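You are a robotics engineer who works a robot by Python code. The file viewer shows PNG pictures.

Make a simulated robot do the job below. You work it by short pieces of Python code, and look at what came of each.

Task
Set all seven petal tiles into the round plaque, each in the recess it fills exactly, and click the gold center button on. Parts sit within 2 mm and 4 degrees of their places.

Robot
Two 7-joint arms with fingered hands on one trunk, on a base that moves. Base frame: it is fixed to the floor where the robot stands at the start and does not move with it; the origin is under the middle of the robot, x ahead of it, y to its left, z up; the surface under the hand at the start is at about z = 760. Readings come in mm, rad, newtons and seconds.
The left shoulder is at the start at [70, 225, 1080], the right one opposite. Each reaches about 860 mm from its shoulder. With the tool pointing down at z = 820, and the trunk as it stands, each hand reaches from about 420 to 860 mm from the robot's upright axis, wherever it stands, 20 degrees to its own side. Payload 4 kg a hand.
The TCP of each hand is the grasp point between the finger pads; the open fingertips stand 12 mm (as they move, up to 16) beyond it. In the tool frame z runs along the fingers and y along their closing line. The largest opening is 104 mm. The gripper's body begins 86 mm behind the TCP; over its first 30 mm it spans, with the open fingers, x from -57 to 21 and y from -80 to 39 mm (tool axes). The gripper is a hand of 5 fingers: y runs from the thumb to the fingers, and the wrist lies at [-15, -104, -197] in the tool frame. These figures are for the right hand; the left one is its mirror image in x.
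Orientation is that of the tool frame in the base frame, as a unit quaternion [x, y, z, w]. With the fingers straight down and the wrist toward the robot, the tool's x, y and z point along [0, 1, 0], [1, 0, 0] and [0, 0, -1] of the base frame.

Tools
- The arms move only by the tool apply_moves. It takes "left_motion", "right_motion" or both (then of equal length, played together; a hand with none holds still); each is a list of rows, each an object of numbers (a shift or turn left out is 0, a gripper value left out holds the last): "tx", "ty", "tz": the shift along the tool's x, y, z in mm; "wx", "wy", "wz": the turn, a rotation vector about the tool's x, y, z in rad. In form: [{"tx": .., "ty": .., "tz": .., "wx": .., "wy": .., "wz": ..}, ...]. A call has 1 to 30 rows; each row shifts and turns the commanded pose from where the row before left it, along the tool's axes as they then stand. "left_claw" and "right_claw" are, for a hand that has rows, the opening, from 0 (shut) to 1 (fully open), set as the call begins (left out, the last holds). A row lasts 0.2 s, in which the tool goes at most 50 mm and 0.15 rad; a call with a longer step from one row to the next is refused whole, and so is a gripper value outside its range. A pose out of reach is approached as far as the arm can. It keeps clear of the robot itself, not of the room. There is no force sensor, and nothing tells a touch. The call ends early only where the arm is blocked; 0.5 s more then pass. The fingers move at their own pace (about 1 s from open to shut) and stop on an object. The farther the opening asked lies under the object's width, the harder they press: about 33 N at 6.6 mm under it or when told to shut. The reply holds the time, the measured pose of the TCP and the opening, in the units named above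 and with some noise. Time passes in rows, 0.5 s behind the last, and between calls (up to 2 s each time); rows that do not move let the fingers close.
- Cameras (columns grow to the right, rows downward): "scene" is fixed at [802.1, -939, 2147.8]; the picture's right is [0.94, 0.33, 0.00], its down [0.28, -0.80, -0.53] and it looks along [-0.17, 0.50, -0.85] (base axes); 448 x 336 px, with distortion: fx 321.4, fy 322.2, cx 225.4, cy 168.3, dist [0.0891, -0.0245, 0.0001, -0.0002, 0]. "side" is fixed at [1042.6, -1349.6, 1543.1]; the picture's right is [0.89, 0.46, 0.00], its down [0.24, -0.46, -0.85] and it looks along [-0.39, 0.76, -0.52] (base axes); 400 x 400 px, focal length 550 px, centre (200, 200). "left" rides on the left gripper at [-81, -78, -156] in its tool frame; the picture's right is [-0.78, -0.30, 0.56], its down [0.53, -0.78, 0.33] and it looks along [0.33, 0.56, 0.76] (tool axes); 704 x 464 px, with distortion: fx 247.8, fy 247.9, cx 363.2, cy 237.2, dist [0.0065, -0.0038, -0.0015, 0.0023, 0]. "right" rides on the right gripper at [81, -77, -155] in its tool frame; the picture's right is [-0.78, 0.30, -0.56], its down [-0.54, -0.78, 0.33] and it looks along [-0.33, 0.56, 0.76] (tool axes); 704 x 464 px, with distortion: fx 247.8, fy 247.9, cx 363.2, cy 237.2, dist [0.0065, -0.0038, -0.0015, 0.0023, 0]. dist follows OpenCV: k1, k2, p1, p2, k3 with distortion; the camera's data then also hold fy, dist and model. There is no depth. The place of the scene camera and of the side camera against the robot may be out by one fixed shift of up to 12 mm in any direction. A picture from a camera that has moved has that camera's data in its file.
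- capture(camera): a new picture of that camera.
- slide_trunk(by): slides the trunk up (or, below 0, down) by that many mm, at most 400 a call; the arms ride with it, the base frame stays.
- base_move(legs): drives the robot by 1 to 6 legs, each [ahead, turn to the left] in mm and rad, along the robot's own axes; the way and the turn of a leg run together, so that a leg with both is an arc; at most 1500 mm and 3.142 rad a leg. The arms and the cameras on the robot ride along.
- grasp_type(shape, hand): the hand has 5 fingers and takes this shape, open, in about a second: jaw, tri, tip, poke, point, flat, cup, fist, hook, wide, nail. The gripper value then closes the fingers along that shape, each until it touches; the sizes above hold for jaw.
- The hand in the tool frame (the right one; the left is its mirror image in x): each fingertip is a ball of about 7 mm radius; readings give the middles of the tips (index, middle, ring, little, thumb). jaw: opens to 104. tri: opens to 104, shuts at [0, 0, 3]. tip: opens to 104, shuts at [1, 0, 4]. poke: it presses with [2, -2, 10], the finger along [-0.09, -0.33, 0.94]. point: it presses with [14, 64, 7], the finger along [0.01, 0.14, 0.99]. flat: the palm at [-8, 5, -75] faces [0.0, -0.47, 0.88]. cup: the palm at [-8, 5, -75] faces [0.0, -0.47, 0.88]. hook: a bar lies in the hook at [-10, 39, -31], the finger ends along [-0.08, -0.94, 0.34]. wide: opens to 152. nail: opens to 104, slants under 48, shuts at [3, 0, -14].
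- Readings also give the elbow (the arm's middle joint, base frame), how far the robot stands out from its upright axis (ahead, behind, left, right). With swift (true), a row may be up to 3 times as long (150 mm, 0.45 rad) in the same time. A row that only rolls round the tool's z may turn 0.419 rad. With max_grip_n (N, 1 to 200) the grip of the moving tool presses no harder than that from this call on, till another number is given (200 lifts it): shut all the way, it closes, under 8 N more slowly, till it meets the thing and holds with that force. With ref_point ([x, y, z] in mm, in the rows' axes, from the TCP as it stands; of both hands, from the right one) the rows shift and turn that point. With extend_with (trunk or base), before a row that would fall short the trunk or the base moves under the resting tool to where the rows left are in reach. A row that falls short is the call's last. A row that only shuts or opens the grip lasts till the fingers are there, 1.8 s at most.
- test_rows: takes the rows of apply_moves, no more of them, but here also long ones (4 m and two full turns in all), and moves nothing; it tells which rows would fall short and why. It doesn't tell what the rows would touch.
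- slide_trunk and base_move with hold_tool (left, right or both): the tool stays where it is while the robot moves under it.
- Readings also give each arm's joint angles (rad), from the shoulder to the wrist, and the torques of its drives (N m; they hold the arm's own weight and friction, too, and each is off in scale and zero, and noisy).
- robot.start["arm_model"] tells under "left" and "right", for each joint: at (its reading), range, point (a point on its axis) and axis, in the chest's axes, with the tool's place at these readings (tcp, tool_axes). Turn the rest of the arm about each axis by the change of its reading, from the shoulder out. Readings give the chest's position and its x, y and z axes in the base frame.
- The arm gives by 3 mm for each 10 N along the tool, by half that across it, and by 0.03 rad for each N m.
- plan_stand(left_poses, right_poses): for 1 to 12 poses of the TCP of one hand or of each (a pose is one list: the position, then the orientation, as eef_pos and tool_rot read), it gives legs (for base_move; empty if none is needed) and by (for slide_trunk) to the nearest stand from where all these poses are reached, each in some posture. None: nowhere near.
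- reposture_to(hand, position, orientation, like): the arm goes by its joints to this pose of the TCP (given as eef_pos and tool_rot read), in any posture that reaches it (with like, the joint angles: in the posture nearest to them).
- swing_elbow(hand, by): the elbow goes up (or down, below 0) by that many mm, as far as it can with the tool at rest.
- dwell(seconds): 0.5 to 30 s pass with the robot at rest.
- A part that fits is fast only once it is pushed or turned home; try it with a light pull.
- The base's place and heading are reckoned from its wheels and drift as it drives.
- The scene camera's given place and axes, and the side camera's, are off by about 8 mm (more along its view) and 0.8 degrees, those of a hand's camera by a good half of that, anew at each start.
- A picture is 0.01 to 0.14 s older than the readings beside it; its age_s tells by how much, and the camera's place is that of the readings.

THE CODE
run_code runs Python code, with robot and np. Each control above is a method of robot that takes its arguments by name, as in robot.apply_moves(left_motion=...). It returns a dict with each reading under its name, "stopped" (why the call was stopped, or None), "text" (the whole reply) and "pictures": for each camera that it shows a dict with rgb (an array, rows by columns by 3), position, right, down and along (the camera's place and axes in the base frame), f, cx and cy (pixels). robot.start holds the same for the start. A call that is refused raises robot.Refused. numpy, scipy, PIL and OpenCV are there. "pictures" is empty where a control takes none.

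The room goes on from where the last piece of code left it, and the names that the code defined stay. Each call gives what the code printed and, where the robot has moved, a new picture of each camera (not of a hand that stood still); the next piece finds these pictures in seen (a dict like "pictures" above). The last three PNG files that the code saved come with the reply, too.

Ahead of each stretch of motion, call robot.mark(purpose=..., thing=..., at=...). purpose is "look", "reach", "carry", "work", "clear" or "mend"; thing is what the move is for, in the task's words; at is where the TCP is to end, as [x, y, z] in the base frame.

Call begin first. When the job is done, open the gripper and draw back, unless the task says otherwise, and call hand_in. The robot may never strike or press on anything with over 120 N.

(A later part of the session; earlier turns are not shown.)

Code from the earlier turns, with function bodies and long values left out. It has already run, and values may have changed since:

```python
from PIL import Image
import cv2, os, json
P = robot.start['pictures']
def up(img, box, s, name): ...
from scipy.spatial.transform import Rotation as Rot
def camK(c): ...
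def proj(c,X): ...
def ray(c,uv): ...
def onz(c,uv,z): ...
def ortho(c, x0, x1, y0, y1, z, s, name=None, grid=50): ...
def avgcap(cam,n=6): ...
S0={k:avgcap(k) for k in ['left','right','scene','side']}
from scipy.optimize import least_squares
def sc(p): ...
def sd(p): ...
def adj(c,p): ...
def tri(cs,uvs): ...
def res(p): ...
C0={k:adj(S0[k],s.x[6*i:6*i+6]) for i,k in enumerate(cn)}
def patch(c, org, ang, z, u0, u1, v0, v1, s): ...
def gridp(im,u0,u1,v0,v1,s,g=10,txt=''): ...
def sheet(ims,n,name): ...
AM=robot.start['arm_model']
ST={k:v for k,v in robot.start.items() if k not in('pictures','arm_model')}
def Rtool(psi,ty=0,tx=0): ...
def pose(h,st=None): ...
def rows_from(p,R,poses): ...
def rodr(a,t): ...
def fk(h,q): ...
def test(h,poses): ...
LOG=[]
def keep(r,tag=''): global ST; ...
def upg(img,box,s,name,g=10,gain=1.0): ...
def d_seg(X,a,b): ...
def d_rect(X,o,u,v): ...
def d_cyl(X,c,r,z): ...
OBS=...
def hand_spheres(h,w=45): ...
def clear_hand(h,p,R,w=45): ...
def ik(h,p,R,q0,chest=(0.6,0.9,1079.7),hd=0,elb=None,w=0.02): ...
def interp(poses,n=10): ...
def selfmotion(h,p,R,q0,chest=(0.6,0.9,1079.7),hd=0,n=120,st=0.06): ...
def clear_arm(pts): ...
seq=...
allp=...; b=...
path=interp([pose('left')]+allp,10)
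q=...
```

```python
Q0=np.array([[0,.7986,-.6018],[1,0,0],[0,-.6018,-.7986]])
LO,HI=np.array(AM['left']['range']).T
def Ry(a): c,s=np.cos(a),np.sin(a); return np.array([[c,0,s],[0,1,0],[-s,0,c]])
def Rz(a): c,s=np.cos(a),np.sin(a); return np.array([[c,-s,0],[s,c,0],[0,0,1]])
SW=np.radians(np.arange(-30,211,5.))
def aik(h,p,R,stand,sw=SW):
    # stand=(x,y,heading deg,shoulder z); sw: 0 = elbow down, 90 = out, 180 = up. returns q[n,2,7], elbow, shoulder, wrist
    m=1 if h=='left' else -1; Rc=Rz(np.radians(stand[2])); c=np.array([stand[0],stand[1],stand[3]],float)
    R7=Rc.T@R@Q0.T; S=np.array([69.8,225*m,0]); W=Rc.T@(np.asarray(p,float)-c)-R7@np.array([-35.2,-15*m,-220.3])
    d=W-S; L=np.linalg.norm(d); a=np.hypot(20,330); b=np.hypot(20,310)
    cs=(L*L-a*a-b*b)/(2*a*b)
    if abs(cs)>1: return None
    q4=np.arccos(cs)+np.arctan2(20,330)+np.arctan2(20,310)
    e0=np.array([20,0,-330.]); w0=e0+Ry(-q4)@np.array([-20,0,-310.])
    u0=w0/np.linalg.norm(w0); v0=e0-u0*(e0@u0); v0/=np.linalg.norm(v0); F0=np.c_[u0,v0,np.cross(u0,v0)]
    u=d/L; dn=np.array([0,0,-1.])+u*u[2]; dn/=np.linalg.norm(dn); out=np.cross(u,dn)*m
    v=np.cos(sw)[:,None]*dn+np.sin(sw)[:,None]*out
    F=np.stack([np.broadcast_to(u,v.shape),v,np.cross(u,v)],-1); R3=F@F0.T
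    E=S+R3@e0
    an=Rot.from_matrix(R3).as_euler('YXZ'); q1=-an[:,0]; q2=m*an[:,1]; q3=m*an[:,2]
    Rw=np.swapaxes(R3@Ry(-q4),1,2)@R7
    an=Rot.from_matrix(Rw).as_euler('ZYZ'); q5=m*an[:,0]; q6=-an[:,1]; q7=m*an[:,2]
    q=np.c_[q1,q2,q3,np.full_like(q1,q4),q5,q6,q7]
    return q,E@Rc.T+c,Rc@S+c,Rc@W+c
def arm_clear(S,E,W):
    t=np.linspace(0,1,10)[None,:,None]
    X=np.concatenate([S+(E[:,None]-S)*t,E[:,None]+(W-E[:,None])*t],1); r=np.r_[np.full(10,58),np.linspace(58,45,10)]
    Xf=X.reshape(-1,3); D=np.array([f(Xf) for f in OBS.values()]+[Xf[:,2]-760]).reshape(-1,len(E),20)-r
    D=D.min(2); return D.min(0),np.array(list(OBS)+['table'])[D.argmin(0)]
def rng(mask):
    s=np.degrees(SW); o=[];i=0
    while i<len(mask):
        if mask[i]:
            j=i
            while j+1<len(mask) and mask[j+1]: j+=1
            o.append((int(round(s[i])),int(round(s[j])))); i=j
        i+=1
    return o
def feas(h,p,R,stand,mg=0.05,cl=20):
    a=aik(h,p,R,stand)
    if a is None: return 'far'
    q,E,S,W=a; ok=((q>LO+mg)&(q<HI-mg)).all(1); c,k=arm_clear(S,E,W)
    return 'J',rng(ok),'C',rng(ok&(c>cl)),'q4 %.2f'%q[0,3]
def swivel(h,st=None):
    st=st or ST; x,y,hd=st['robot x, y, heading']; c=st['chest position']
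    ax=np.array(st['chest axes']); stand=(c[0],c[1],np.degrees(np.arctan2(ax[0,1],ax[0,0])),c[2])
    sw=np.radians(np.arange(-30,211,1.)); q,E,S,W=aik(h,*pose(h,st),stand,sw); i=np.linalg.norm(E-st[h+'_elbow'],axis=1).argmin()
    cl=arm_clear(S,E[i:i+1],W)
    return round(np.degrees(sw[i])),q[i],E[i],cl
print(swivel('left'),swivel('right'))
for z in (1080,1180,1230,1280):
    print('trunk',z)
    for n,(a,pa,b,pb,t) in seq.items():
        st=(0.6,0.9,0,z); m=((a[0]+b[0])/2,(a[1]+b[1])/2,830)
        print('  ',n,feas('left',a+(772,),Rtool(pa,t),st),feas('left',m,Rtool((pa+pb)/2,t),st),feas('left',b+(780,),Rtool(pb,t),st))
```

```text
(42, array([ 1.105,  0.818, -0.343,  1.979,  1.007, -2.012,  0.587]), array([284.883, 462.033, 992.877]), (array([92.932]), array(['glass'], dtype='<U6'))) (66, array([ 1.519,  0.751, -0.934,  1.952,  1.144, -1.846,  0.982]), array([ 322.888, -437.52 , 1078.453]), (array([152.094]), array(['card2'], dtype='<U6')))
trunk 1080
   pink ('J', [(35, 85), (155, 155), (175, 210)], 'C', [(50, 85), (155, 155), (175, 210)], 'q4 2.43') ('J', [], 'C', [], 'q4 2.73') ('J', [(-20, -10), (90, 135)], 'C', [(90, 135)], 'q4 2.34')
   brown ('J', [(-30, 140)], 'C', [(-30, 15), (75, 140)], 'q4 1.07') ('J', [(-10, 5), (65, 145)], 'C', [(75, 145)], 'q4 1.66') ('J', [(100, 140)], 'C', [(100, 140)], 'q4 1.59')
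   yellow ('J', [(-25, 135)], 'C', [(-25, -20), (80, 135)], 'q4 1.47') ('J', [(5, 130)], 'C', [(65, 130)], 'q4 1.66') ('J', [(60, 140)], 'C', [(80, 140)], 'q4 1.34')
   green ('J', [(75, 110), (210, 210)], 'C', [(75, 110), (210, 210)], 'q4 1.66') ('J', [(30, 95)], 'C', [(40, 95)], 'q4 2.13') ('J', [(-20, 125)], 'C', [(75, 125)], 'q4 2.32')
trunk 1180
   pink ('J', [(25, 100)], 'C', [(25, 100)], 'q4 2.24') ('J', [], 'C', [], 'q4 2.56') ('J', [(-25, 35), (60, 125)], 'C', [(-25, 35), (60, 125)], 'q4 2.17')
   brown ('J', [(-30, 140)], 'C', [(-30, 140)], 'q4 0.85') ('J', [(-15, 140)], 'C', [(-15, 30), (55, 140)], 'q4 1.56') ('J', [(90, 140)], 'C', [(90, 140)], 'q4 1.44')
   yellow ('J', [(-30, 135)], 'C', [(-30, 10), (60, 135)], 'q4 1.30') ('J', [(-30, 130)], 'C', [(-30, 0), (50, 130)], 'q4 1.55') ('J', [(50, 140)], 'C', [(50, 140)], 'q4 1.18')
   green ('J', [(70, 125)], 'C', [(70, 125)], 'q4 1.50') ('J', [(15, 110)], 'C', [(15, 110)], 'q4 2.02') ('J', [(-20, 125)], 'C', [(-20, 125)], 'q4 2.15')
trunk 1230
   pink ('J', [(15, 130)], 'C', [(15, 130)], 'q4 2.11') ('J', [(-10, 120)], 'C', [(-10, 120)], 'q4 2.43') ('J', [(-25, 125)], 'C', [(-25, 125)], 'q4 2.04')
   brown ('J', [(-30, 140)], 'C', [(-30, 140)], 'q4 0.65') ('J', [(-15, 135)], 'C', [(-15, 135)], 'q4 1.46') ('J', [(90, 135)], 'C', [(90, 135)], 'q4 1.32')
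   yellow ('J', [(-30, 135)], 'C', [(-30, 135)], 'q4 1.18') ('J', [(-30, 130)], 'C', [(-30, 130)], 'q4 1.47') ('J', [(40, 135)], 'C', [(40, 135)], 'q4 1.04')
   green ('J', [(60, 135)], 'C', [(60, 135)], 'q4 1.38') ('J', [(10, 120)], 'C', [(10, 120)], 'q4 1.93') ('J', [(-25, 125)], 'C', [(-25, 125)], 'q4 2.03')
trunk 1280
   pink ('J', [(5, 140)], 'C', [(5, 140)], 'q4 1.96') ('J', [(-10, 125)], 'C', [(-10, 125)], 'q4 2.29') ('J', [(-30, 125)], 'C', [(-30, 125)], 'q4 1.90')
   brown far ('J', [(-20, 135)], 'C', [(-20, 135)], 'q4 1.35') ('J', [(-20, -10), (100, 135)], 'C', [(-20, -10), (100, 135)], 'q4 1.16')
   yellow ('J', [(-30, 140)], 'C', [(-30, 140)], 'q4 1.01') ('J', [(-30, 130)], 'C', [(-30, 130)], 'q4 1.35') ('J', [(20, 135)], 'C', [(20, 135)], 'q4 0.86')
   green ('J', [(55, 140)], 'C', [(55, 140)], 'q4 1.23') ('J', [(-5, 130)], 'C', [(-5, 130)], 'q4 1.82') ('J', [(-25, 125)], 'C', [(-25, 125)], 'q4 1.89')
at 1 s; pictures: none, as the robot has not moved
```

```python
robot.mark(purpose='reach',thing='pink petal tile',at=[243,303,772])
r=keep(robot.slide_trunk(by=150,hold_tool='both'),'trunk'); print(r['text'])
print(swivel('left'),swivel('right'))
allp=[]
for n,(a,pa,b,pb,t) in seq.items():
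    m=((a[0]+b[0])/2,(a[1]+b[1])/2,860)
    ps=[(a+(860,),Rtool(pa,t)),(a+(772,),Rtool(pa,t)),(m,Rtool((pa+pb)/2,t)),(b+(780,),Rtool(pb,t))]
    allp+=ps
    print(n,test('left',ps)['text'].split('\n')[0])
print(test('left',allp[:8])['text'].split('\n')[0])
print(test('left',allp[:12])['text'].split('\n')[0])
```

```text
t: 3.6
left_eef_pos: [513.4, 305.1, 1041.0]
left_tool_rot: [0.707, 0.707, -0.001, -0.001]
left_grip_width: 104.2
left_shape: tip
left_fingertips: [[0.4, 57.7, 2.1], [9.0, -4.2, -46.5], [24.9, -6.1, -55.7], [35.9, -8.0, -60.5], [-0.6, -60.5, 1.3]]
left_joint angles: [0.613, 0.904, -0.304, 2.108, 0.838, -1.658, 0.599]
left_joint torques: [11.06, 6.17, 6.38, 2.71, -0.36, 0.58, 0.0]
left_elbow: [205.0, 482.6, 1064.5]
right_eef_pos: [527.5, -184.2, 1050.9]
right_tool_rot: [0.708, 0.706, 0.0, 0.0]
right_grip_width: 103.6
right_shape: jaw
right_fingertips: [[6.5, 58.9, 2.9], [-10.5, 58.4, 4.0], [-28.1, 58.8, 0.0], [-42.7, 56.8, -18.5], [0.1, -58.8, 2.4]]
right_joint angles: [1.22, 0.859, -1.079, 2.096, 0.895, -1.587, 1.072]
right_joint torques: [12.82, 1.75, 6.89, 0.53, -0.58, 0.26, 0.11]
right_elbow: [288.4, -465.4, 1157.4]
trunk travel left (down, up): [-725.0, 215.0]
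robot x, y, heading: [3.1, 1.1, 0.003]
stands out: [603.0, 270.0, 562.0, 538.0]
chest position: [0.2, 0.3, 1227.3]
chest axes: [[1.0, 0.0, -0.0002], [0.0, 1.0, 0.0], [0.0002, 0.0, 1.0]]
(51, array([ 0.609,  0.895, -0.29 ,  2.103,  0.834, -1.668,  0.586]), array([ 206.441,  479.123, 1065.257]), (array([182.219]), array(['glass'], dtype='<U6'))) (72, array([ 1.214,  0.859, -1.072,  2.096,  0.891, -1.586,  1.07 ]), array([ 287.761, -463.147, 1156.426]), (array([211.158]), array(['card2'], dtype='<U6')))
pink every row is in reach
brown left hand would fall short: row 4 (row 4: joint 6, 7 at its end (1 is at the shoulder); short by 30.0 mm and 0.244 rad; another posture of the arm reaches the last pose; with extend_with the robot looks for a place from which the rows are in reach)
yellow every row is in reach
green every row is in reach
left hand would fall short: row 8 (row 8: the arm would meet the robot's body; short by 51.0 mm and 0.419 rad; another posture of the arm reaches the last pose; with extend_with the robot looks for a place from which the rows are in reach)
left hand would fall short: row 8, 9 (row 8: the arm would meet the robot's body; short by 51.0 mm and 0.419 rad; another posture of the arm reaches the last pose; with extend_with the robot looks for a place from which the rows are in reach)
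at 4 s; pictures: scene, side
```

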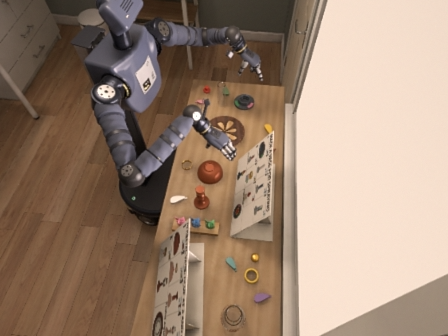

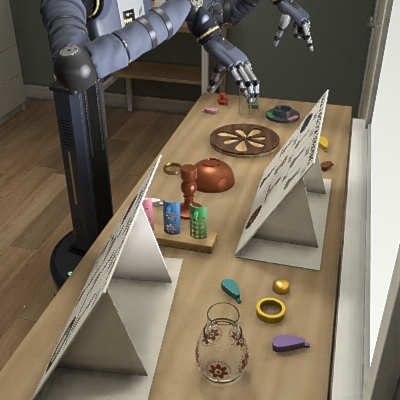

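```python
from scipy.interpolate import PchipInterpolator
def ang(R):
    # psi, ty, tx of a tool orientation
    M=Rtool(0).T@R; a=Rot.from_matrix(M).as_euler('ZYX',degrees=True); return -a[0],a[1],a[2]
def cur(h,near=None):
    p,R=pose(h); a=list(ang(R))
    if near is not None: a[0]=(a[0]-near+180)%360-180+near
    return np.r_[p,a]
PSI={'left':0.,'right':0.}
def mkpath(h,wps,vmax=40,wmax=0.14,ease=True,start=None):
    s0=cur(h,PSI[h]) if start is None else np.array(start,float)
    Wp=np.array([s0]+[list(w)+[0]*(6-len(w)) for w in wps],float)
    dl=np.maximum(np.linalg.norm(np.diff(Wp[:,:3],axis=0),axis=1)/vmax,np.radians(np.linalg.norm(np.diff(Wp[:,3:],axis=0),axis=1))/wmax)+1e-3
    u=np.r_[0,np.cumsum(dl)]; f=PchipInterpolator(u,Wp); uu=np.linspace(0,u[-1],600); D=f(uu)
    c=np.r_[0,np.cumsum(np.maximum(np.linalg.norm(np.diff(D[:,:3],axis=0),axis=1)/vmax,np.radians(np.linalg.norm(np.diff(D[:,3:],axis=0),axis=1))/wmax)+1e-9)]
    n=max(1,int(np.ceil(c[-1]+(1.6 if ease and c[-1]>1 else 0))))
    wts=np.ones(n)
    if ease and n>=3: wts[0]=.5; wts[-1]=.35; wts[-2]=.8 if n>3 else 1
    s=np.cumsum(wts)/wts.sum()*c[-1]
    out=f(np.interp(s,c,uu)); return [(o[:3],Rtool(*o[3:])) for o in out],out
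def plan(h,wps,w=45,**k):
    ps,out=mkpath(h,wps,**k); cl=[clear_hand(h,p,R,w) for p,R in ps]
    print(len(ps),'rows; min clearance',min(cl),'at row',cl.index(min(cl)),'|',test(h,ps[:30])['text'].split('\n')[0])
    return ps,out
def go(h,wps,claw=None,grip=None,tag='',pad=0,**k):
    ps,out=mkpath(h,wps,**k); rows=rows_from(*pose(h),ps)+[{}]*pad
    for i in range(0,len(rows),30):
        a={h+'_motion':[x or dict(tx=0.) for x in rows[i:i+30]]}
        if claw is not None: a[h+'_claw']=float(claw)
        if grip is not None: a['max_grip_n']=grip
        r=keep(robot.apply_moves(**a),tag)
        if r['stopped']: print('STOPPED',r['stopped']); break
    PSI[h]=out[-1][3]; show(h); return r
def show(h):
    tp=np.array(ST[h+'_fingertips']); s=swivel(h)
    print('t',ST['t'],h,cur(h,PSI[h]).round(2),'grip',ST[h+'_grip_width'],'idx',tp[0],'thumb',tp[4],'swivel',s[0],s[3][0].round(),s[3][1],'q',ST[h+'_joint angles'],'tau',ST[h+'_joint torques'],'chest',ST['chest position'])
V={}
def snap(name,h,n=4):
    c=avgcap(h,n); c['st']=ST; c['hand']=h; V[name]=c; return c
print(ang(Rtool(30,10,5)))
snap('L0','left'); snap('R0','right')
wps=[(330,290,990,-45),(250,300,920,-68),(243,301,850,-70)]
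ps,out=plan('left',wps); print(out.round())
robot.mark(purpose='reach',thing='pink petal tile',at=[243,301,772])
r=go('left',wps,claw=0.46,tag='pre pink'); snap('pink_pre','left'); print(r['text'])
```

```text
(np.float64(29.999999999999996), np.float64(10.000000000000002), np.float64(4.999999999999999))
13 rows; min clearance (39, 'glass') at row 12 | every row is in reach
[[ 497.  302. 1041.   -4.    0.    0.]
 [ 466.  298. 1037.  -11.    0.    0.]
 [ 436.  294. 1031.  -18.    0.    0.]
 [ 407.  292. 1022.  -25.    0.    0.]
 [ 378.  291. 1011.  -32.    0.    0.]
 [ 350.  290.  999.  -40.    0.    0.]
 [ 323.  290.  987.  -47.    0.    0.]
 [ 298.  292.  972.  -54.    0.    0.]
 [ 273.  296.  954.  -61.    0.    0.]
 [ 252.  300.  926.  -67.    0.    0.]
 [ 245.  301.  891.  -69.    0.    0.]
 [ 243.  301.  863.  -70.    0.    0.]
 [ 243.  301.  850.  -70.    0.    0.]]
t 6.6 left [242.3  297.9  849.4  -69.96   0.3   -0.29] grip 46.8 idx [-0.6 31.2  3.7] thumb [  0.6 -31.7   3.1] swivel 64 [147.] ['glass'] q [-0.733, 0.658, 0.473, 2.316, 1.365, -1.368, -1.098] tau [-2.02, 5.25, 5.02, 5.09, 0.67, 0.28, 0.08] chest [0.1, 0.3, 1227.4]
t: 6.6
left_eef_pos: [242.3, 297.9, 849.4]
left_tool_rot: [0.985, 0.174, 0.003, 0.002]
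left_grip_width: 46.8
left_shape: tip
left_fingertips: [[-0.6, 31.2, 3.7], [9.0, -4.2, -46.5], [24.9, -6.1, -55.7], [35.5, -8.1, -62.2], [0.6, -31.7, 3.1]]
left_joint angles: [-0.733, 0.658, 0.473, 2.316, 1.365, -1.368, -1.098]
left_joint torques: [-2.02, 5.25, 5.02, 5.09, 0.67, 0.28, 0.08]
left_elbow: [-88.2, 432.8, 1024.1]
right_eef_pos: [527.8, -182.7, 1052.0]
right_tool_rot: [0.708, 0.706, 0.0, 0.0]
right_grip_width: 103.6
right_shape: jaw
right_fingertips: [[6.5, 58.9, 2.9], [-10.5, 58.4, 4.0], [-28.1, 58.8, 0.0], [-42.7, 56.8, -18.5], [0.1, -58.8, 2.4]]
right_joint angles: [1.222, 0.859, -1.077, 2.096, 0.897, -1.587, 1.072]
right_joint torques: [12.01, 1.42, 6.66, 0.49, -0.69, 0.38, 0.15]
right_elbow: [288.4, -465.4, 1157.4]
left joints allow a turn about the tool's z of: [3.491, -0.698]
trunk travel left (down, up): [-725.0, 215.0]
robot x, y, heading: [3.1, 1.1, 0.003]
stands out: [603.0, 270.0, 508.0, 538.0]
chest position: [0.1, 0.3, 1227.4]
chest axes: [[1.0, 0.0, -0.0001], [0.0, 1.0, 0.0], [0.0001, 0.0, 1.0]]
at 7 s; pictures: scene, left, side
```

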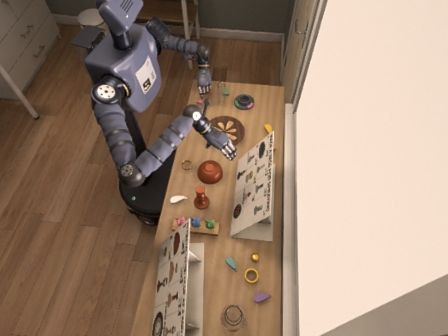

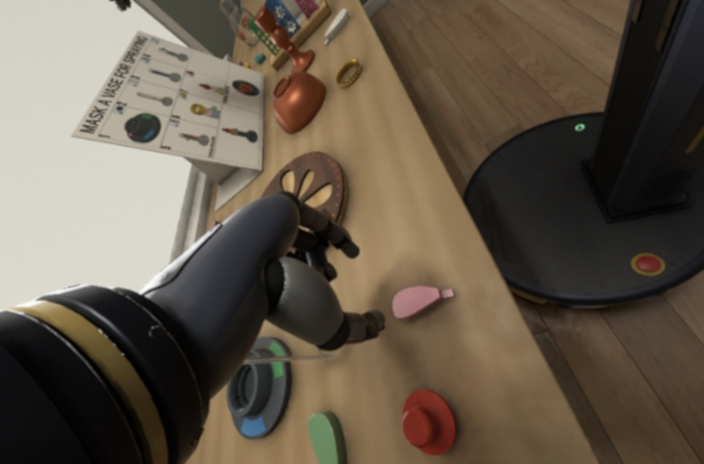

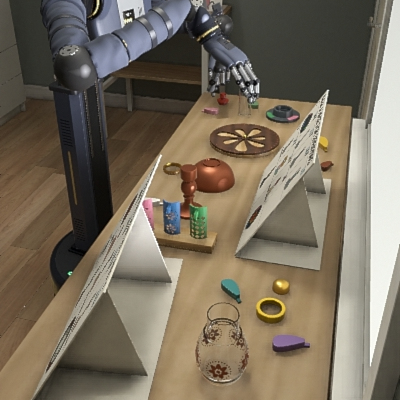

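```python
c=V['pink_pre']
upg(c['rgb'],(320,225,470,350),8,'a.png',g=10,gain=1.3)
upg(c['rgb'],(60,10,400,260),3.5,'b.png',g=20,gain=1.2)
im=[gridp(patch(c,(205,287),20,z,-20,85,-40,40,6),-20,85,-40,40,6,txt=str(z)) for z in (775,760)]
sheet(im,2,'c.png')
p,R=pose('left'); K,d,Rc,pc=camK(c); print(R.T@(pc-p),Rc@R)
p,R=pose('left',V['L0']['st']); K,d,Rc,pc=camK(V['L0']); print(R.T@(pc-p),Rc@R)
print(proj(c,pose('left')[0]+np.array(ST['left_fingertips'])@pose('left')[1].T))
```

```text
[ -81.477  -75.961 -156.207] [[-0.777 -0.298  0.555]
 [ 0.535 -0.777  0.332]
 [ 0.332  0.555  0.763]]
[ -82.2    -78.64  -155.578] [[-0.777 -0.295  0.556]
 [ 0.533 -0.777  0.334]
 [ 0.334  0.556  0.761]]
[[356.037 252.806]
 [313.599 284.077]
 [285.009 296.279]
 [264.939 305.721]
 [379.628 326.433]]
at 7 s; pictures: a.png, b.png, c.png
```

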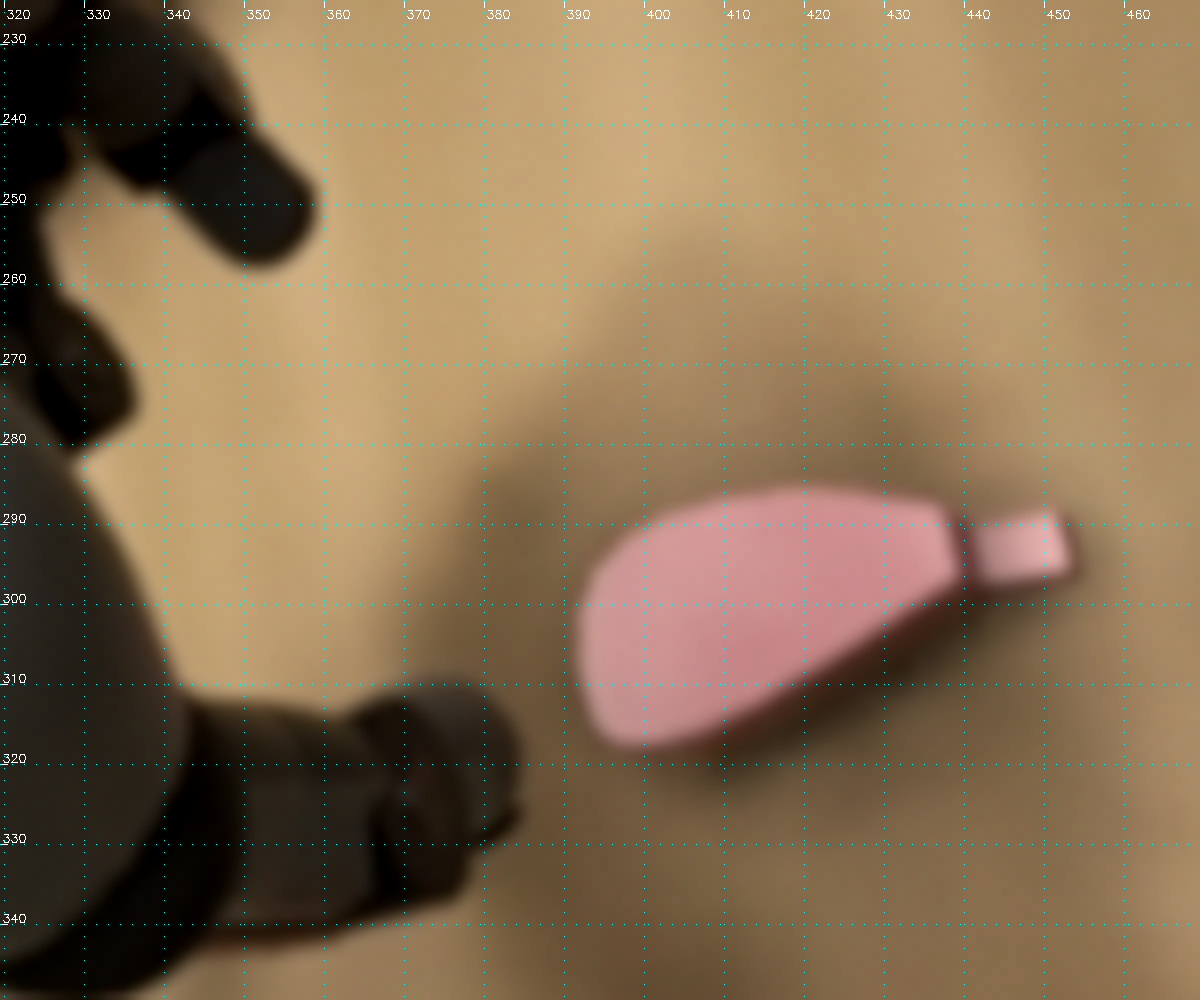

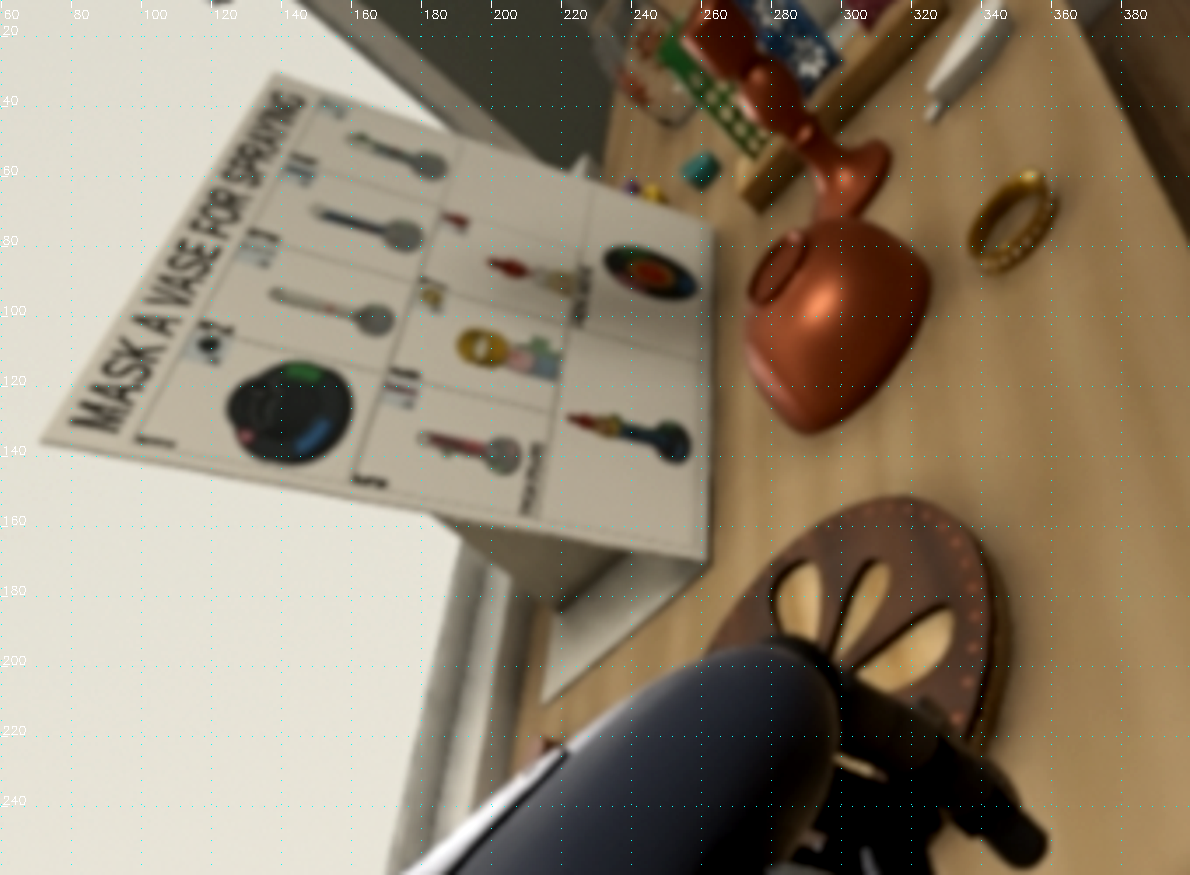

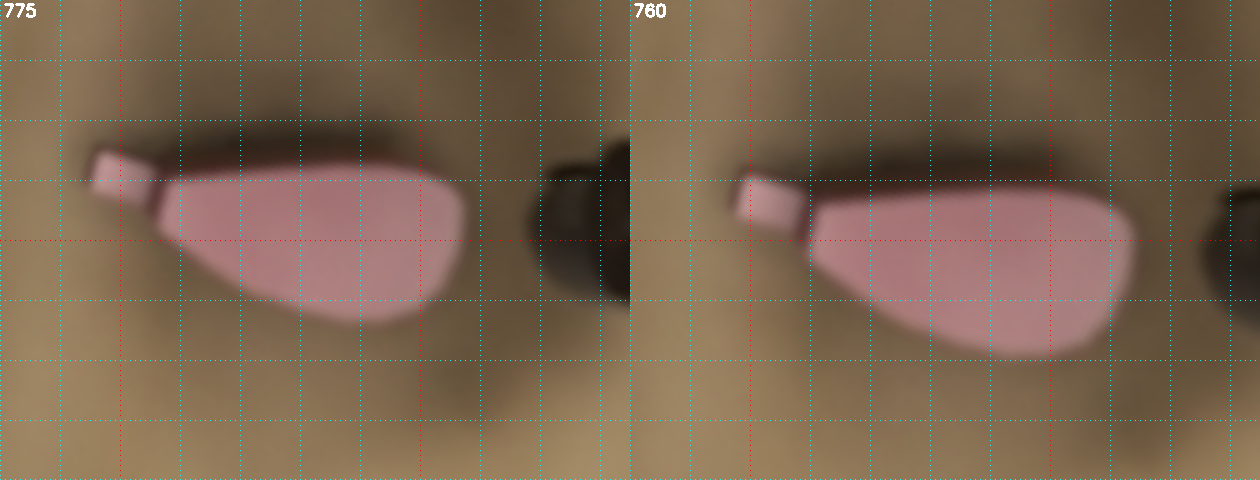

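```python
def mount(c,st,h):
    p,R=pose(h,st); K,d,Rc,pc=camK(c); return R.T@(pc-p),Rot.from_matrix(Rc@R).as_rotvec()
print('start',mount(P['left'],robot.start,'left'),mount(P['right'],robot.start,'right'))
print(r['pictures'].keys())
for nm,c in [('reply',r['pictures'].get('left')),('seen',seen.get('left')),('snap',V['pink_pre']),('now',robot.capture(camera='left')['pictures']['left'])]:
    if c: print(nm,c['position'],c['along'],c['age_s'],mount(c,ST,'left'))
print(V['pink_pre']['sd'],V['L0']['sd'],V['L0']['position'],V['R0']['position'],mount(V['R0'],V['R0']['st'],'right'))
print(open('now.json').read()[:1500]); print(os.listdir('pics')[:10])
```

```text
start (array([ -80.7  ,  -76.937, -154.283]), array([0.674, 0.672, 2.508])) (array([  79.98 ,  -78.027, -155.5  ]), array([ 0.673, -0.67 , -2.505]))
dict_keys([])
seen [ 138.7  341.8 1004.8] [ 0.507 -0.41  -0.758] 0.033 (array([ -81.477,  -75.961, -156.207]), array([0.67 , 0.67 , 2.507]))
snap [ 138.7  341.8 1004.8] [ 0.507 -0.41  -0.758] 0.033 (array([ -81.477,  -75.961, -156.207]), array([0.67 , 0.67 , 2.507]))
now [ 138.7  341.8 1004.8] [ 0.507 -0.41  -0.758] 0.033 (array([ -81.477,  -75.961, -156.207]), array([0.67 , 0.67 , 2.507]))
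[0. 0. 0.] [0. 0. 0.] [ 435.2  222.9 1196.8] [ 451.6 -102.1 1206.5] (array([  81.885,  -76.132, -155.6  ]), array([ 0.673, -0.672, -2.506]))
{"scene": "pics/085_scene", "right": "pics/085_right", "left": "pics/085_left", "side": "pics/085_side"}
['001_scene.png', '007_left.json', '083_left.json', '015_scene.json', '020_scene.png', '078_right.png', '025_side.png', '032_left.json', '014_right.json', '001_right.png']
at 7 s; pictures: none, as the robot has not moved
```

```python
R1=snap('R1','right')
for c in (S0['right'],V['R0'],R1): print(c['position'],c['right'],c['along'])
def gray(c): return cv2.cvtColor(c['rgb'],cv2.COLOR_RGB2GRAY)
def relcheck(a,b,pts,z):
    pts=np.array(pts,np.float32)
    q,stt,err=cv2.calcOpticalFlowPyrLK(gray(a),gray(b),pts.reshape(-1,1,2),None,winSize=(21,21),maxLevel=1)
    X=np.array([onz(a,p,zz)[0] for p,zz in zip(pts,z)])
    print('obs',(q.reshape(-1,2)-pts).round(2).tolist()); print('pred',(proj(b,X)-pts).round(2).tolist())
pts=[(90,107),(178,245),(213,351),(66,278),(140,440),(297,430),(247,40)]; zs=[765,760,818,772,765,766,1024]
relcheck(S0['right'],V['R0'],pts,zs); relcheck(V['R0'],R1,pts,zs)
pts=[(462,201),(613,314),(654,172),(417,330),(500,155),(529,122)]; zs=[766,780,760,770,770,760]
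relcheck(S0['left'],V['L0'],pts,zs)
for tag,st in [('start',robot.start)]+LOG:
    for h in ('left','right'):
        t,Q,pt,ax=fk(h,st[h+'_joint angles']); c=np.array(st['chest position']); A=np.array(st['chest axes']).T
        print(tag,h,(A@t+c-st[h+'_eef_pos']).round(1),(A@pt[3]+c-st[h+'_elbow']).round(1))
```

```text
[ 449.8 -103.1 1207.4] [ 0.296 -0.776  0.557] [ 0.555 -0.335 -0.762]
[ 451.6 -102.1 1206.5] [ 0.295 -0.777  0.557] [ 0.555 -0.335 -0.761]
[ 449.9 -103.  1206.8] [ 0.294 -0.776  0.557] [ 0.555 -0.336 -0.761]
obs [[-0.05999999865889549, -0.8199999928474426], [0.23000000417232513, -0.4399999976158142], [-79.72000122070312, 31.780000686645508], [-0.4099999964237213, -0.25999999046325684], [0.019999999552965164, -0.05000000074505806], [0.4099999964237213, 0.1599999964237213], [0.23999999463558197, -1.9199999570846558]]
pred [[-0.86, 1.23], [-0.34, 1.59], [-0.07, 2.29], [-0.96, 2.26], [-0.37, 3.07], [0.41, 2.18], [-0.28, 1.03]]
obs [[-0.14000000059604645, 0.7400000095367432], [-0.27000001072883606, 0.3700000047683716], [-77.91999816894531, 30.84000015258789], [-0.38999998569488525, 0.5400000214576721], [-0.3799999952316284, 0.30000001192092896], [-0.46000000834465027, 0.18000000715255737], [-0.8199999928474426, 0.6700000166893005]]
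pred [[-0.24, -1.18], [-0.15, -1.31], [-0.08, -1.84], [0.08, -1.67], [0.15, -2.2], [-0.23, -1.85], [-0.35, -1.47]]
obs [[-0.3799999952316284, -0.14000000059604645], [0.029999999329447746, -0.1599999964237213], [0.23000000417232513, -0.4699999988079071], [-0.46000000834465027, -0.07000000029802322], [-0.6200000047683716, -0.3400000035762787], [0.10000000149011612, -0.41999998688697815]]
pred [[-0.33, -0.1], [-1.36, -0.7], [-1.39, 0.14], [-0.28, -0.6], [-0.44, 0.1], [-0.53, 0.25]]
start left [ 0.2  1.1 -0.5] [ 0.9 -1.9 -0.7]
start right [-0.7  0.7 -0. ] [-1.6 -0.3 -0.2]
shape left [ 0.3  1.1 -0.5] [ 0.9 -1.9 -0.6]
shape right [-0.3  0.4  0. ] [-1.6 -0.3 -0.1]
trunk left [-0.4 -1.9 -0.5] [ 0.7 -1.8  3. ]
trunk right [-0.7  0.2 -0.5] [-0.2  2.3  0.1]
pre pink left [0.8 0.3 0.5] [0.4 1.4 1.5]
pre pink right [-0.8 -1.1  0.1] [-0.2  2.2  0.7]
at 7 s; pictures: none, as the robot has not moved
```

```python
from scipy import ndimage as ndi
def plq_pts(pl,n=None):
    a=pl['ph']+2*np.pi*np.arange(pl['N'])/pl['N']; return np.c_[pl['x']+pl['r']*np.cos(a),pl['y']+pl['r']*np.sin(a),np.full(len(a),pl['z'])]
def studmap(c):
    f=c['rgbf']; return (f[...,0]-0.5*f[...,1]-0.5*f[...,2])+0.25*f[...,0]
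c=V['L0']; s=4
im=patch(c,(440,138),-90,772,-125,125,-125,125,s)
g=im.astype(float); m=g[...,0]-.5*g[...,1]-.5*g[...,2]+.25*g[...,0]; m=ndi.gaussian_filter(m,3)-ndi.gaussian_filter(m,10)
pk=np.argwhere((m==ndi.maximum_filter(m,25))&(m>3))
xy=np.c_[440+125-(pk[:,0]+.5)/s,138+125-(pk[:,1]+.5)/s]; rr=np.hypot(*(xy-(441,137)).T); xy=xy[(rr>101)&(rr<108)]
f=least_squares(lambda p:np.hypot(*(xy-p[:2]).T)-p[2],[441,137,105],loss='soft_l1'); print(f.x,f.fun.round(1))
a=np.sort(np.degrees(np.arctan2(*(xy-f.x[:2]).T[::-1]))); print(a.round(1),np.diff(a).round(1))
Image.fromarray(im).save('a.png')
```

```text
[440.042 140.801 105.544] [ 0.2  0.   0.2 -0.1 -0.2  0.2 -0.1  0.   0.   0.1 -0.1 -0.2  0.1 -0.1 -0.3 -0.1 -0.3 -0.2  0.9]
[-74.  -65.4 -56.8 -48.3 -39.7 -31.2 -22.6 -14.   -5.5   3.   11.6  20.3  28.8  37.2  45.8 157.5 166.1 174.7 179.2] [  8.5   8.6   8.5   8.6   8.5   8.6   8.7   8.4   8.6   8.6   8.7   8.5   8.4   8.6 111.7   8.6   8.6   4.5]
at 7 s; pictures: a.png
```

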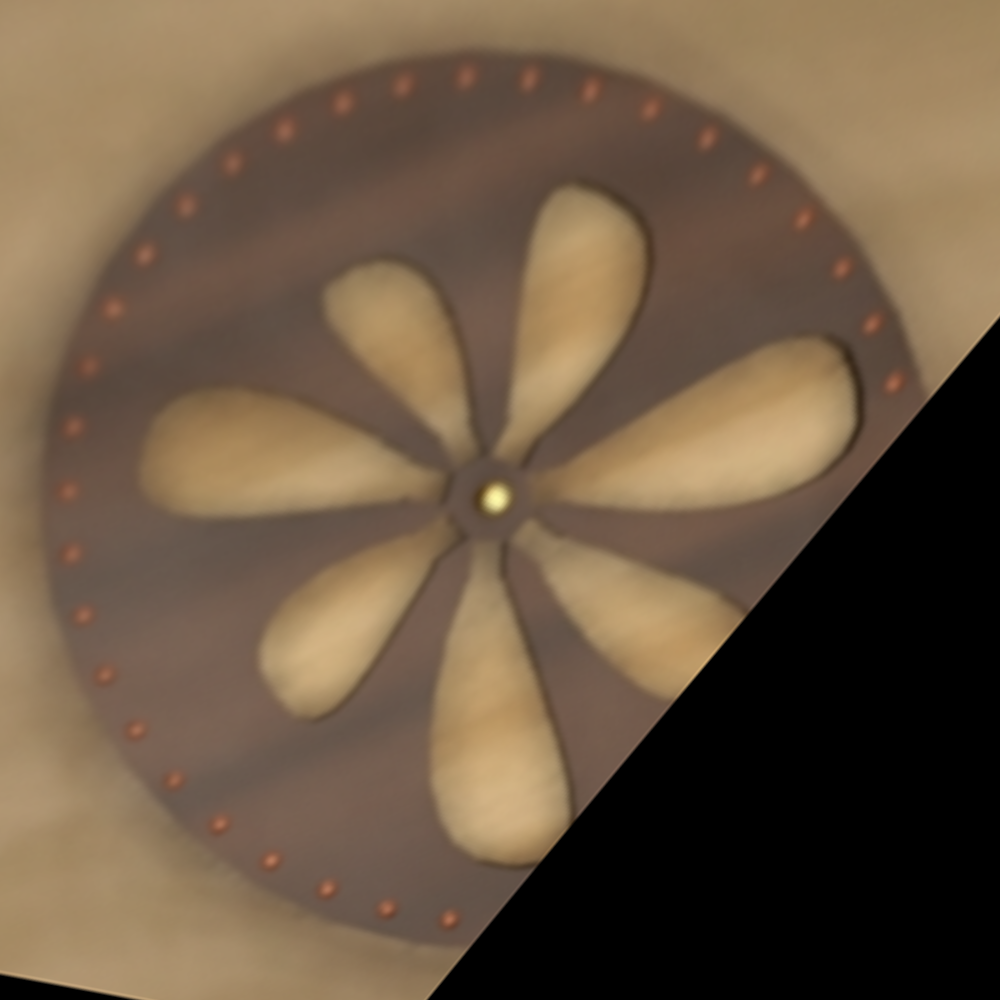

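```python
NOM={'left':(np.array([-81,-77.5,-155.5]),Rot.from_rotvec([0.672,0.6715,2.507]).as_matrix()),'right':(np.array([81,-77.5,-155.5]),Rot.from_rotvec([0.672,-0.6715,-2.507]).as_matrix())}
def toolpose(c):
    h=c['hand']; p,R=pose(h,c['st']); K,d,Rc,pc=camK(c); t,M=NOM[h]
    R2=Rc.T@M; Rm=R@Rot.from_rotvec(0.7*Rot.from_matrix(R.T@R2).as_rotvec()).as_matrix()
    return 0.55*p+0.45*(pc-R2@t),Rm
MT={'left':np.zeros(6),'right':np.zeros(6)}
def mkcam(c,p,R,m=None):
    h=c['hand']; m=MT[h] if m is None else m; t,M=NOM[h]
    o=dict(c); o['position']=p+R@(t+m[:3]); o['right'],o['down'],o['along']=M@Rot.from_rotvec(m[3:]).as_matrix().T@R.T; return o
def cal(c):
    p,R=c.get('tp') or toolpose(c); return mkcam(c,p,R)
for k,h in (('Ls','left'),('Rs','right')):
    V[k]=dict(S0[h]); V[k]['st']=robot.start; V[k]['hand']=h
def find_studs(c,cam,pl,win=4,thr=2.0,dbg=None):
    X=plq_pts(pl); uv=proj(cam,X); K,d,Rc,pc=camK(cam); out=[]
    f=c['rgbf']; m0=f[...,0]-.5*f[...,1]-.5*f[...,2]+.25*f[...,0]
    for i,(x,u) in enumerate(zip(X,uv)):
        if not(np.isfinite(u).all() and 6<u[0]<697 and 6<u[1]<457): continue
        # local rectified patch
        s=4; g=(np.arange(-7*s,7*s+1))/s; A,B=np.meshgrid(g,g,indexing='ij'); G=np.stack([x[0]+A,x[1]+B,np.full_like(A,x[2])],-1)
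        w=np.nan_to_num(proj(cam,G)).astype(np.float32); m=cv2.remap(m0.astype(np.float32),w[...,0],w[...,1],cv2.INTER_CUBIC)
        rr=np.hypot(G[...,0]-pl['x'],G[...,1]-pl['y']); ms=ndi.gaussian_filter(m,2.5)
        ok=(np.hypot(A,B)<win)&(rr<pl['r']+3); j=np.unravel_index(np.where(ok,ms,-1e9).argmax(),ms.shape)
        D=np.hypot(A-A[j],B-B[j]); ring=(D>3)&(D<4.2)&(rr<pl['r']+4.5)
        bg=np.median(ms[ring]); amp=ms[j]-np.percentile(ms[ring],90)
        if amp<thr or np.hypot(A[j],B[j])>win-0.4: continue
        wt=np.clip(m-bg-0.35*(ms[j]-bg),0,None)*(D<2.8)
        if wt.sum()<=0: continue
        out.append((i,proj(cam,(G*wt[...,None]).sum((0,1))/wt.sum()),amp))
    return out
PL=dict(x=440.0,y=140.8,z=772.,r=105.5,ph=np.radians(3.1),N=42)
def samp(img,uv):
    uv=np.asarray(uv,float); return np.stack([ndi.map_coordinates(img[...,k],[uv[...,1],uv[...,0]],order=3,mode='nearest',prefilter=False) for k in range(3)],-1)
def ballfit(c,u0,r0,a0,a1):
    u0=np.array(u0,float)
    for it in range(3):
        a=np.radians(np.linspace(a0,a1,25)); dv=np.c_[np.cos(a),np.sin(a)]; rs=np.arange(r0-3,r0+3.5,0.1)
        I=samp(c['rgbf'],u0+dv[:,None]*rs[None,:,None]).sum(-1); g=np.gradient(I,axis=1); g=np.abs(g); g=np.clip(g-0.5*g.max(1,keepdims=True),0,None)
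        re=(g*rs).sum(1)/g.sum(1); E=u0+dv*re[:,None]
        f=least_squares(lambda p:np.hypot(*(E-p[:2]).T)-p[2],[*u0,r0],loss='soft_l1',f_scale=.2); u0=f.x[:2]; r0=f.x[2]
    return f.x,f.fun.std()
print(ballfit(V['pink_pre'],(351.5,250.3),7.5,-30,120),ballfit(V['pink_pre'],(376,319),8.5,-100,20))
ims=[upg(V['L0']['rgb'],(315,200,365,250),12,None,gain=1.5),upg(V['L0']['rgb'],(365,335,415,385),12,None,gain=1.5),upg(V['R0']['rgb'],(350,195,400,245),12,None,gain=1.5),upg(V['R0']['rgb'],(310,330,360,380),12,None,gain=1.5)]
sheet(ims,2,'a.png')
for k in ['Ls','L0','pink_pre','Rs','R0']:
    c=V[k]; st=find_studs(c,cal(c),PL,win=6); print(k,[(i,(u-proj(cal(c),plq_pts(PL)[i])).round(1).tolist(),round(a)) for i,u,a in st])
```

```text
(array([351.581, 250.564,   7.321]), np.float64(0.06600986629648253)) (array([374.576, 319.618,  10.074]), np.float64(0.11665460300603023))
Ls [(0, [-0.3, -0.5], 21), (1, [-0.3, -0.3], 24), (2, [-0.2, -0.4], 23), (3, [-0.2, -0.4], 22), (4, [-0.2, -0.4], 23), (5, [-0.0, -0.4], 22), (6, [-0.1, -0.5], 28), (7, [0.1, -0.4], 23), (8, [-0.1, -0.6], 21), (9, [-0.1, -0.6], 25), (10, [-0.1, -0.7], 23), (11, [-0.0, -0.8], 27), (12, [-0.1, -0.8], 35), (13, [-0.3, -0.9], 29), (14, [-0.2, -1.0], 30), (15, [-0.4, -1.0], 33), (16, [-0.4, -1.0], 36), (17, [-0.7, -1.2], 42), (18, [-0.7, -1.1], 46), (19, [-0.9, -1.2], 46), (20, [-1.2, -1.2], 53), (33, [-1.0, -0.1], 38), (34, [-1.0, -0.2], 37), (35, [-0.8, -0.1], 36), (36, [-0.8, -0.1], 30), (37, [-0.6, -0.1], 28), (38, [-0.6, -0.2], 30), (39, [-0.5, -0.2], 24), (40, [-0.3, -0.1], 25), (41, [-0.4, -0.3], 27)]
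L0 [(0, [-0.8, -0.3], 22), (1, [-0.8, -0.3], 21), (2, [-0.7, -0.2], 22), (3, [-0.7, -0.1], 23), (4, [-0.7, -0.3], 20), (5, [-0.6, -0.3], 23), (6, [-0.6, -0.2], 25), (7, [-0.5, -0.2], 24), (8, [-0.7, -0.4], 19), (9, [-0.6, -0.4], 23), (10, [-0.4, -0.2], 24), (11, [-0.5, -0.4], 27), (12, [-0.7, -0.4], 31), (13, [-0.8, -0.4], 26), (14, [-0.6, -0.4], 29), (15, [-0.8, -0.5], 32), (16, [-0.8, -0.5], 36), (17, [-0.9, -0.5], 42), (18, [-1.0, -0.5], 45), (19, [-1.2, -0.6], 46), (20, [-1.2, -0.6], 50), (33, [-1.2, -0.1], 39), (34, [-1.1, -0.1], 37), (35, [-1.1, -0.2], 34), (36, [-1.0, -0.1], 28), (37, [-0.8, -0.1], 27), (38, [-0.8, -0.2], 28), (39, [-0.9, -0.3], 23), (40, [-0.6, -0.0], 24), (41, [-0.7, -0.2], 24)]
pink_pre [(21, [-1.9, 2.1], 10), (22, [-0.4, 1.4], 8), (23, [0.6, 0.5], 7), (24, [1.6, -0.6], 5), (25, [2.1, -1.5], 2)]
Rs [(29, [1.9, 3.8], 20), (30, [1.5, 4.1], 29), (31, [1.5, 4.1], 38), (32, [1.4, 4.2], 40), (33, [1.3, 4.3], 55), (34, [1.1, 4.2], 54), (35, [1.0, 4.2], 51)]
R0 [(0, [1.3, 3.0], 47), (1, [1.3, 3.0], 46), (29, [3.2, 2.8], 33), (30, [2.7, 3.0], 39), (31, [2.7, 2.8], 42), (32, [2.5, 3.0], 45), (33, [2.3, 3.0], 52), (34, [2.2, 3.0], 51), (35, [2.1, 2.9], 47), (36, [1.9, 3.0], 41), (37, [1.7, 3.1], 48), (38, [1.7, 2.9], 51), (39, [1.6, 3.0], 43), (40, [1.5, 3.1], 47), (41, [1.4, 2.9], 50)]
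at 7 s; pictures: a.png
```

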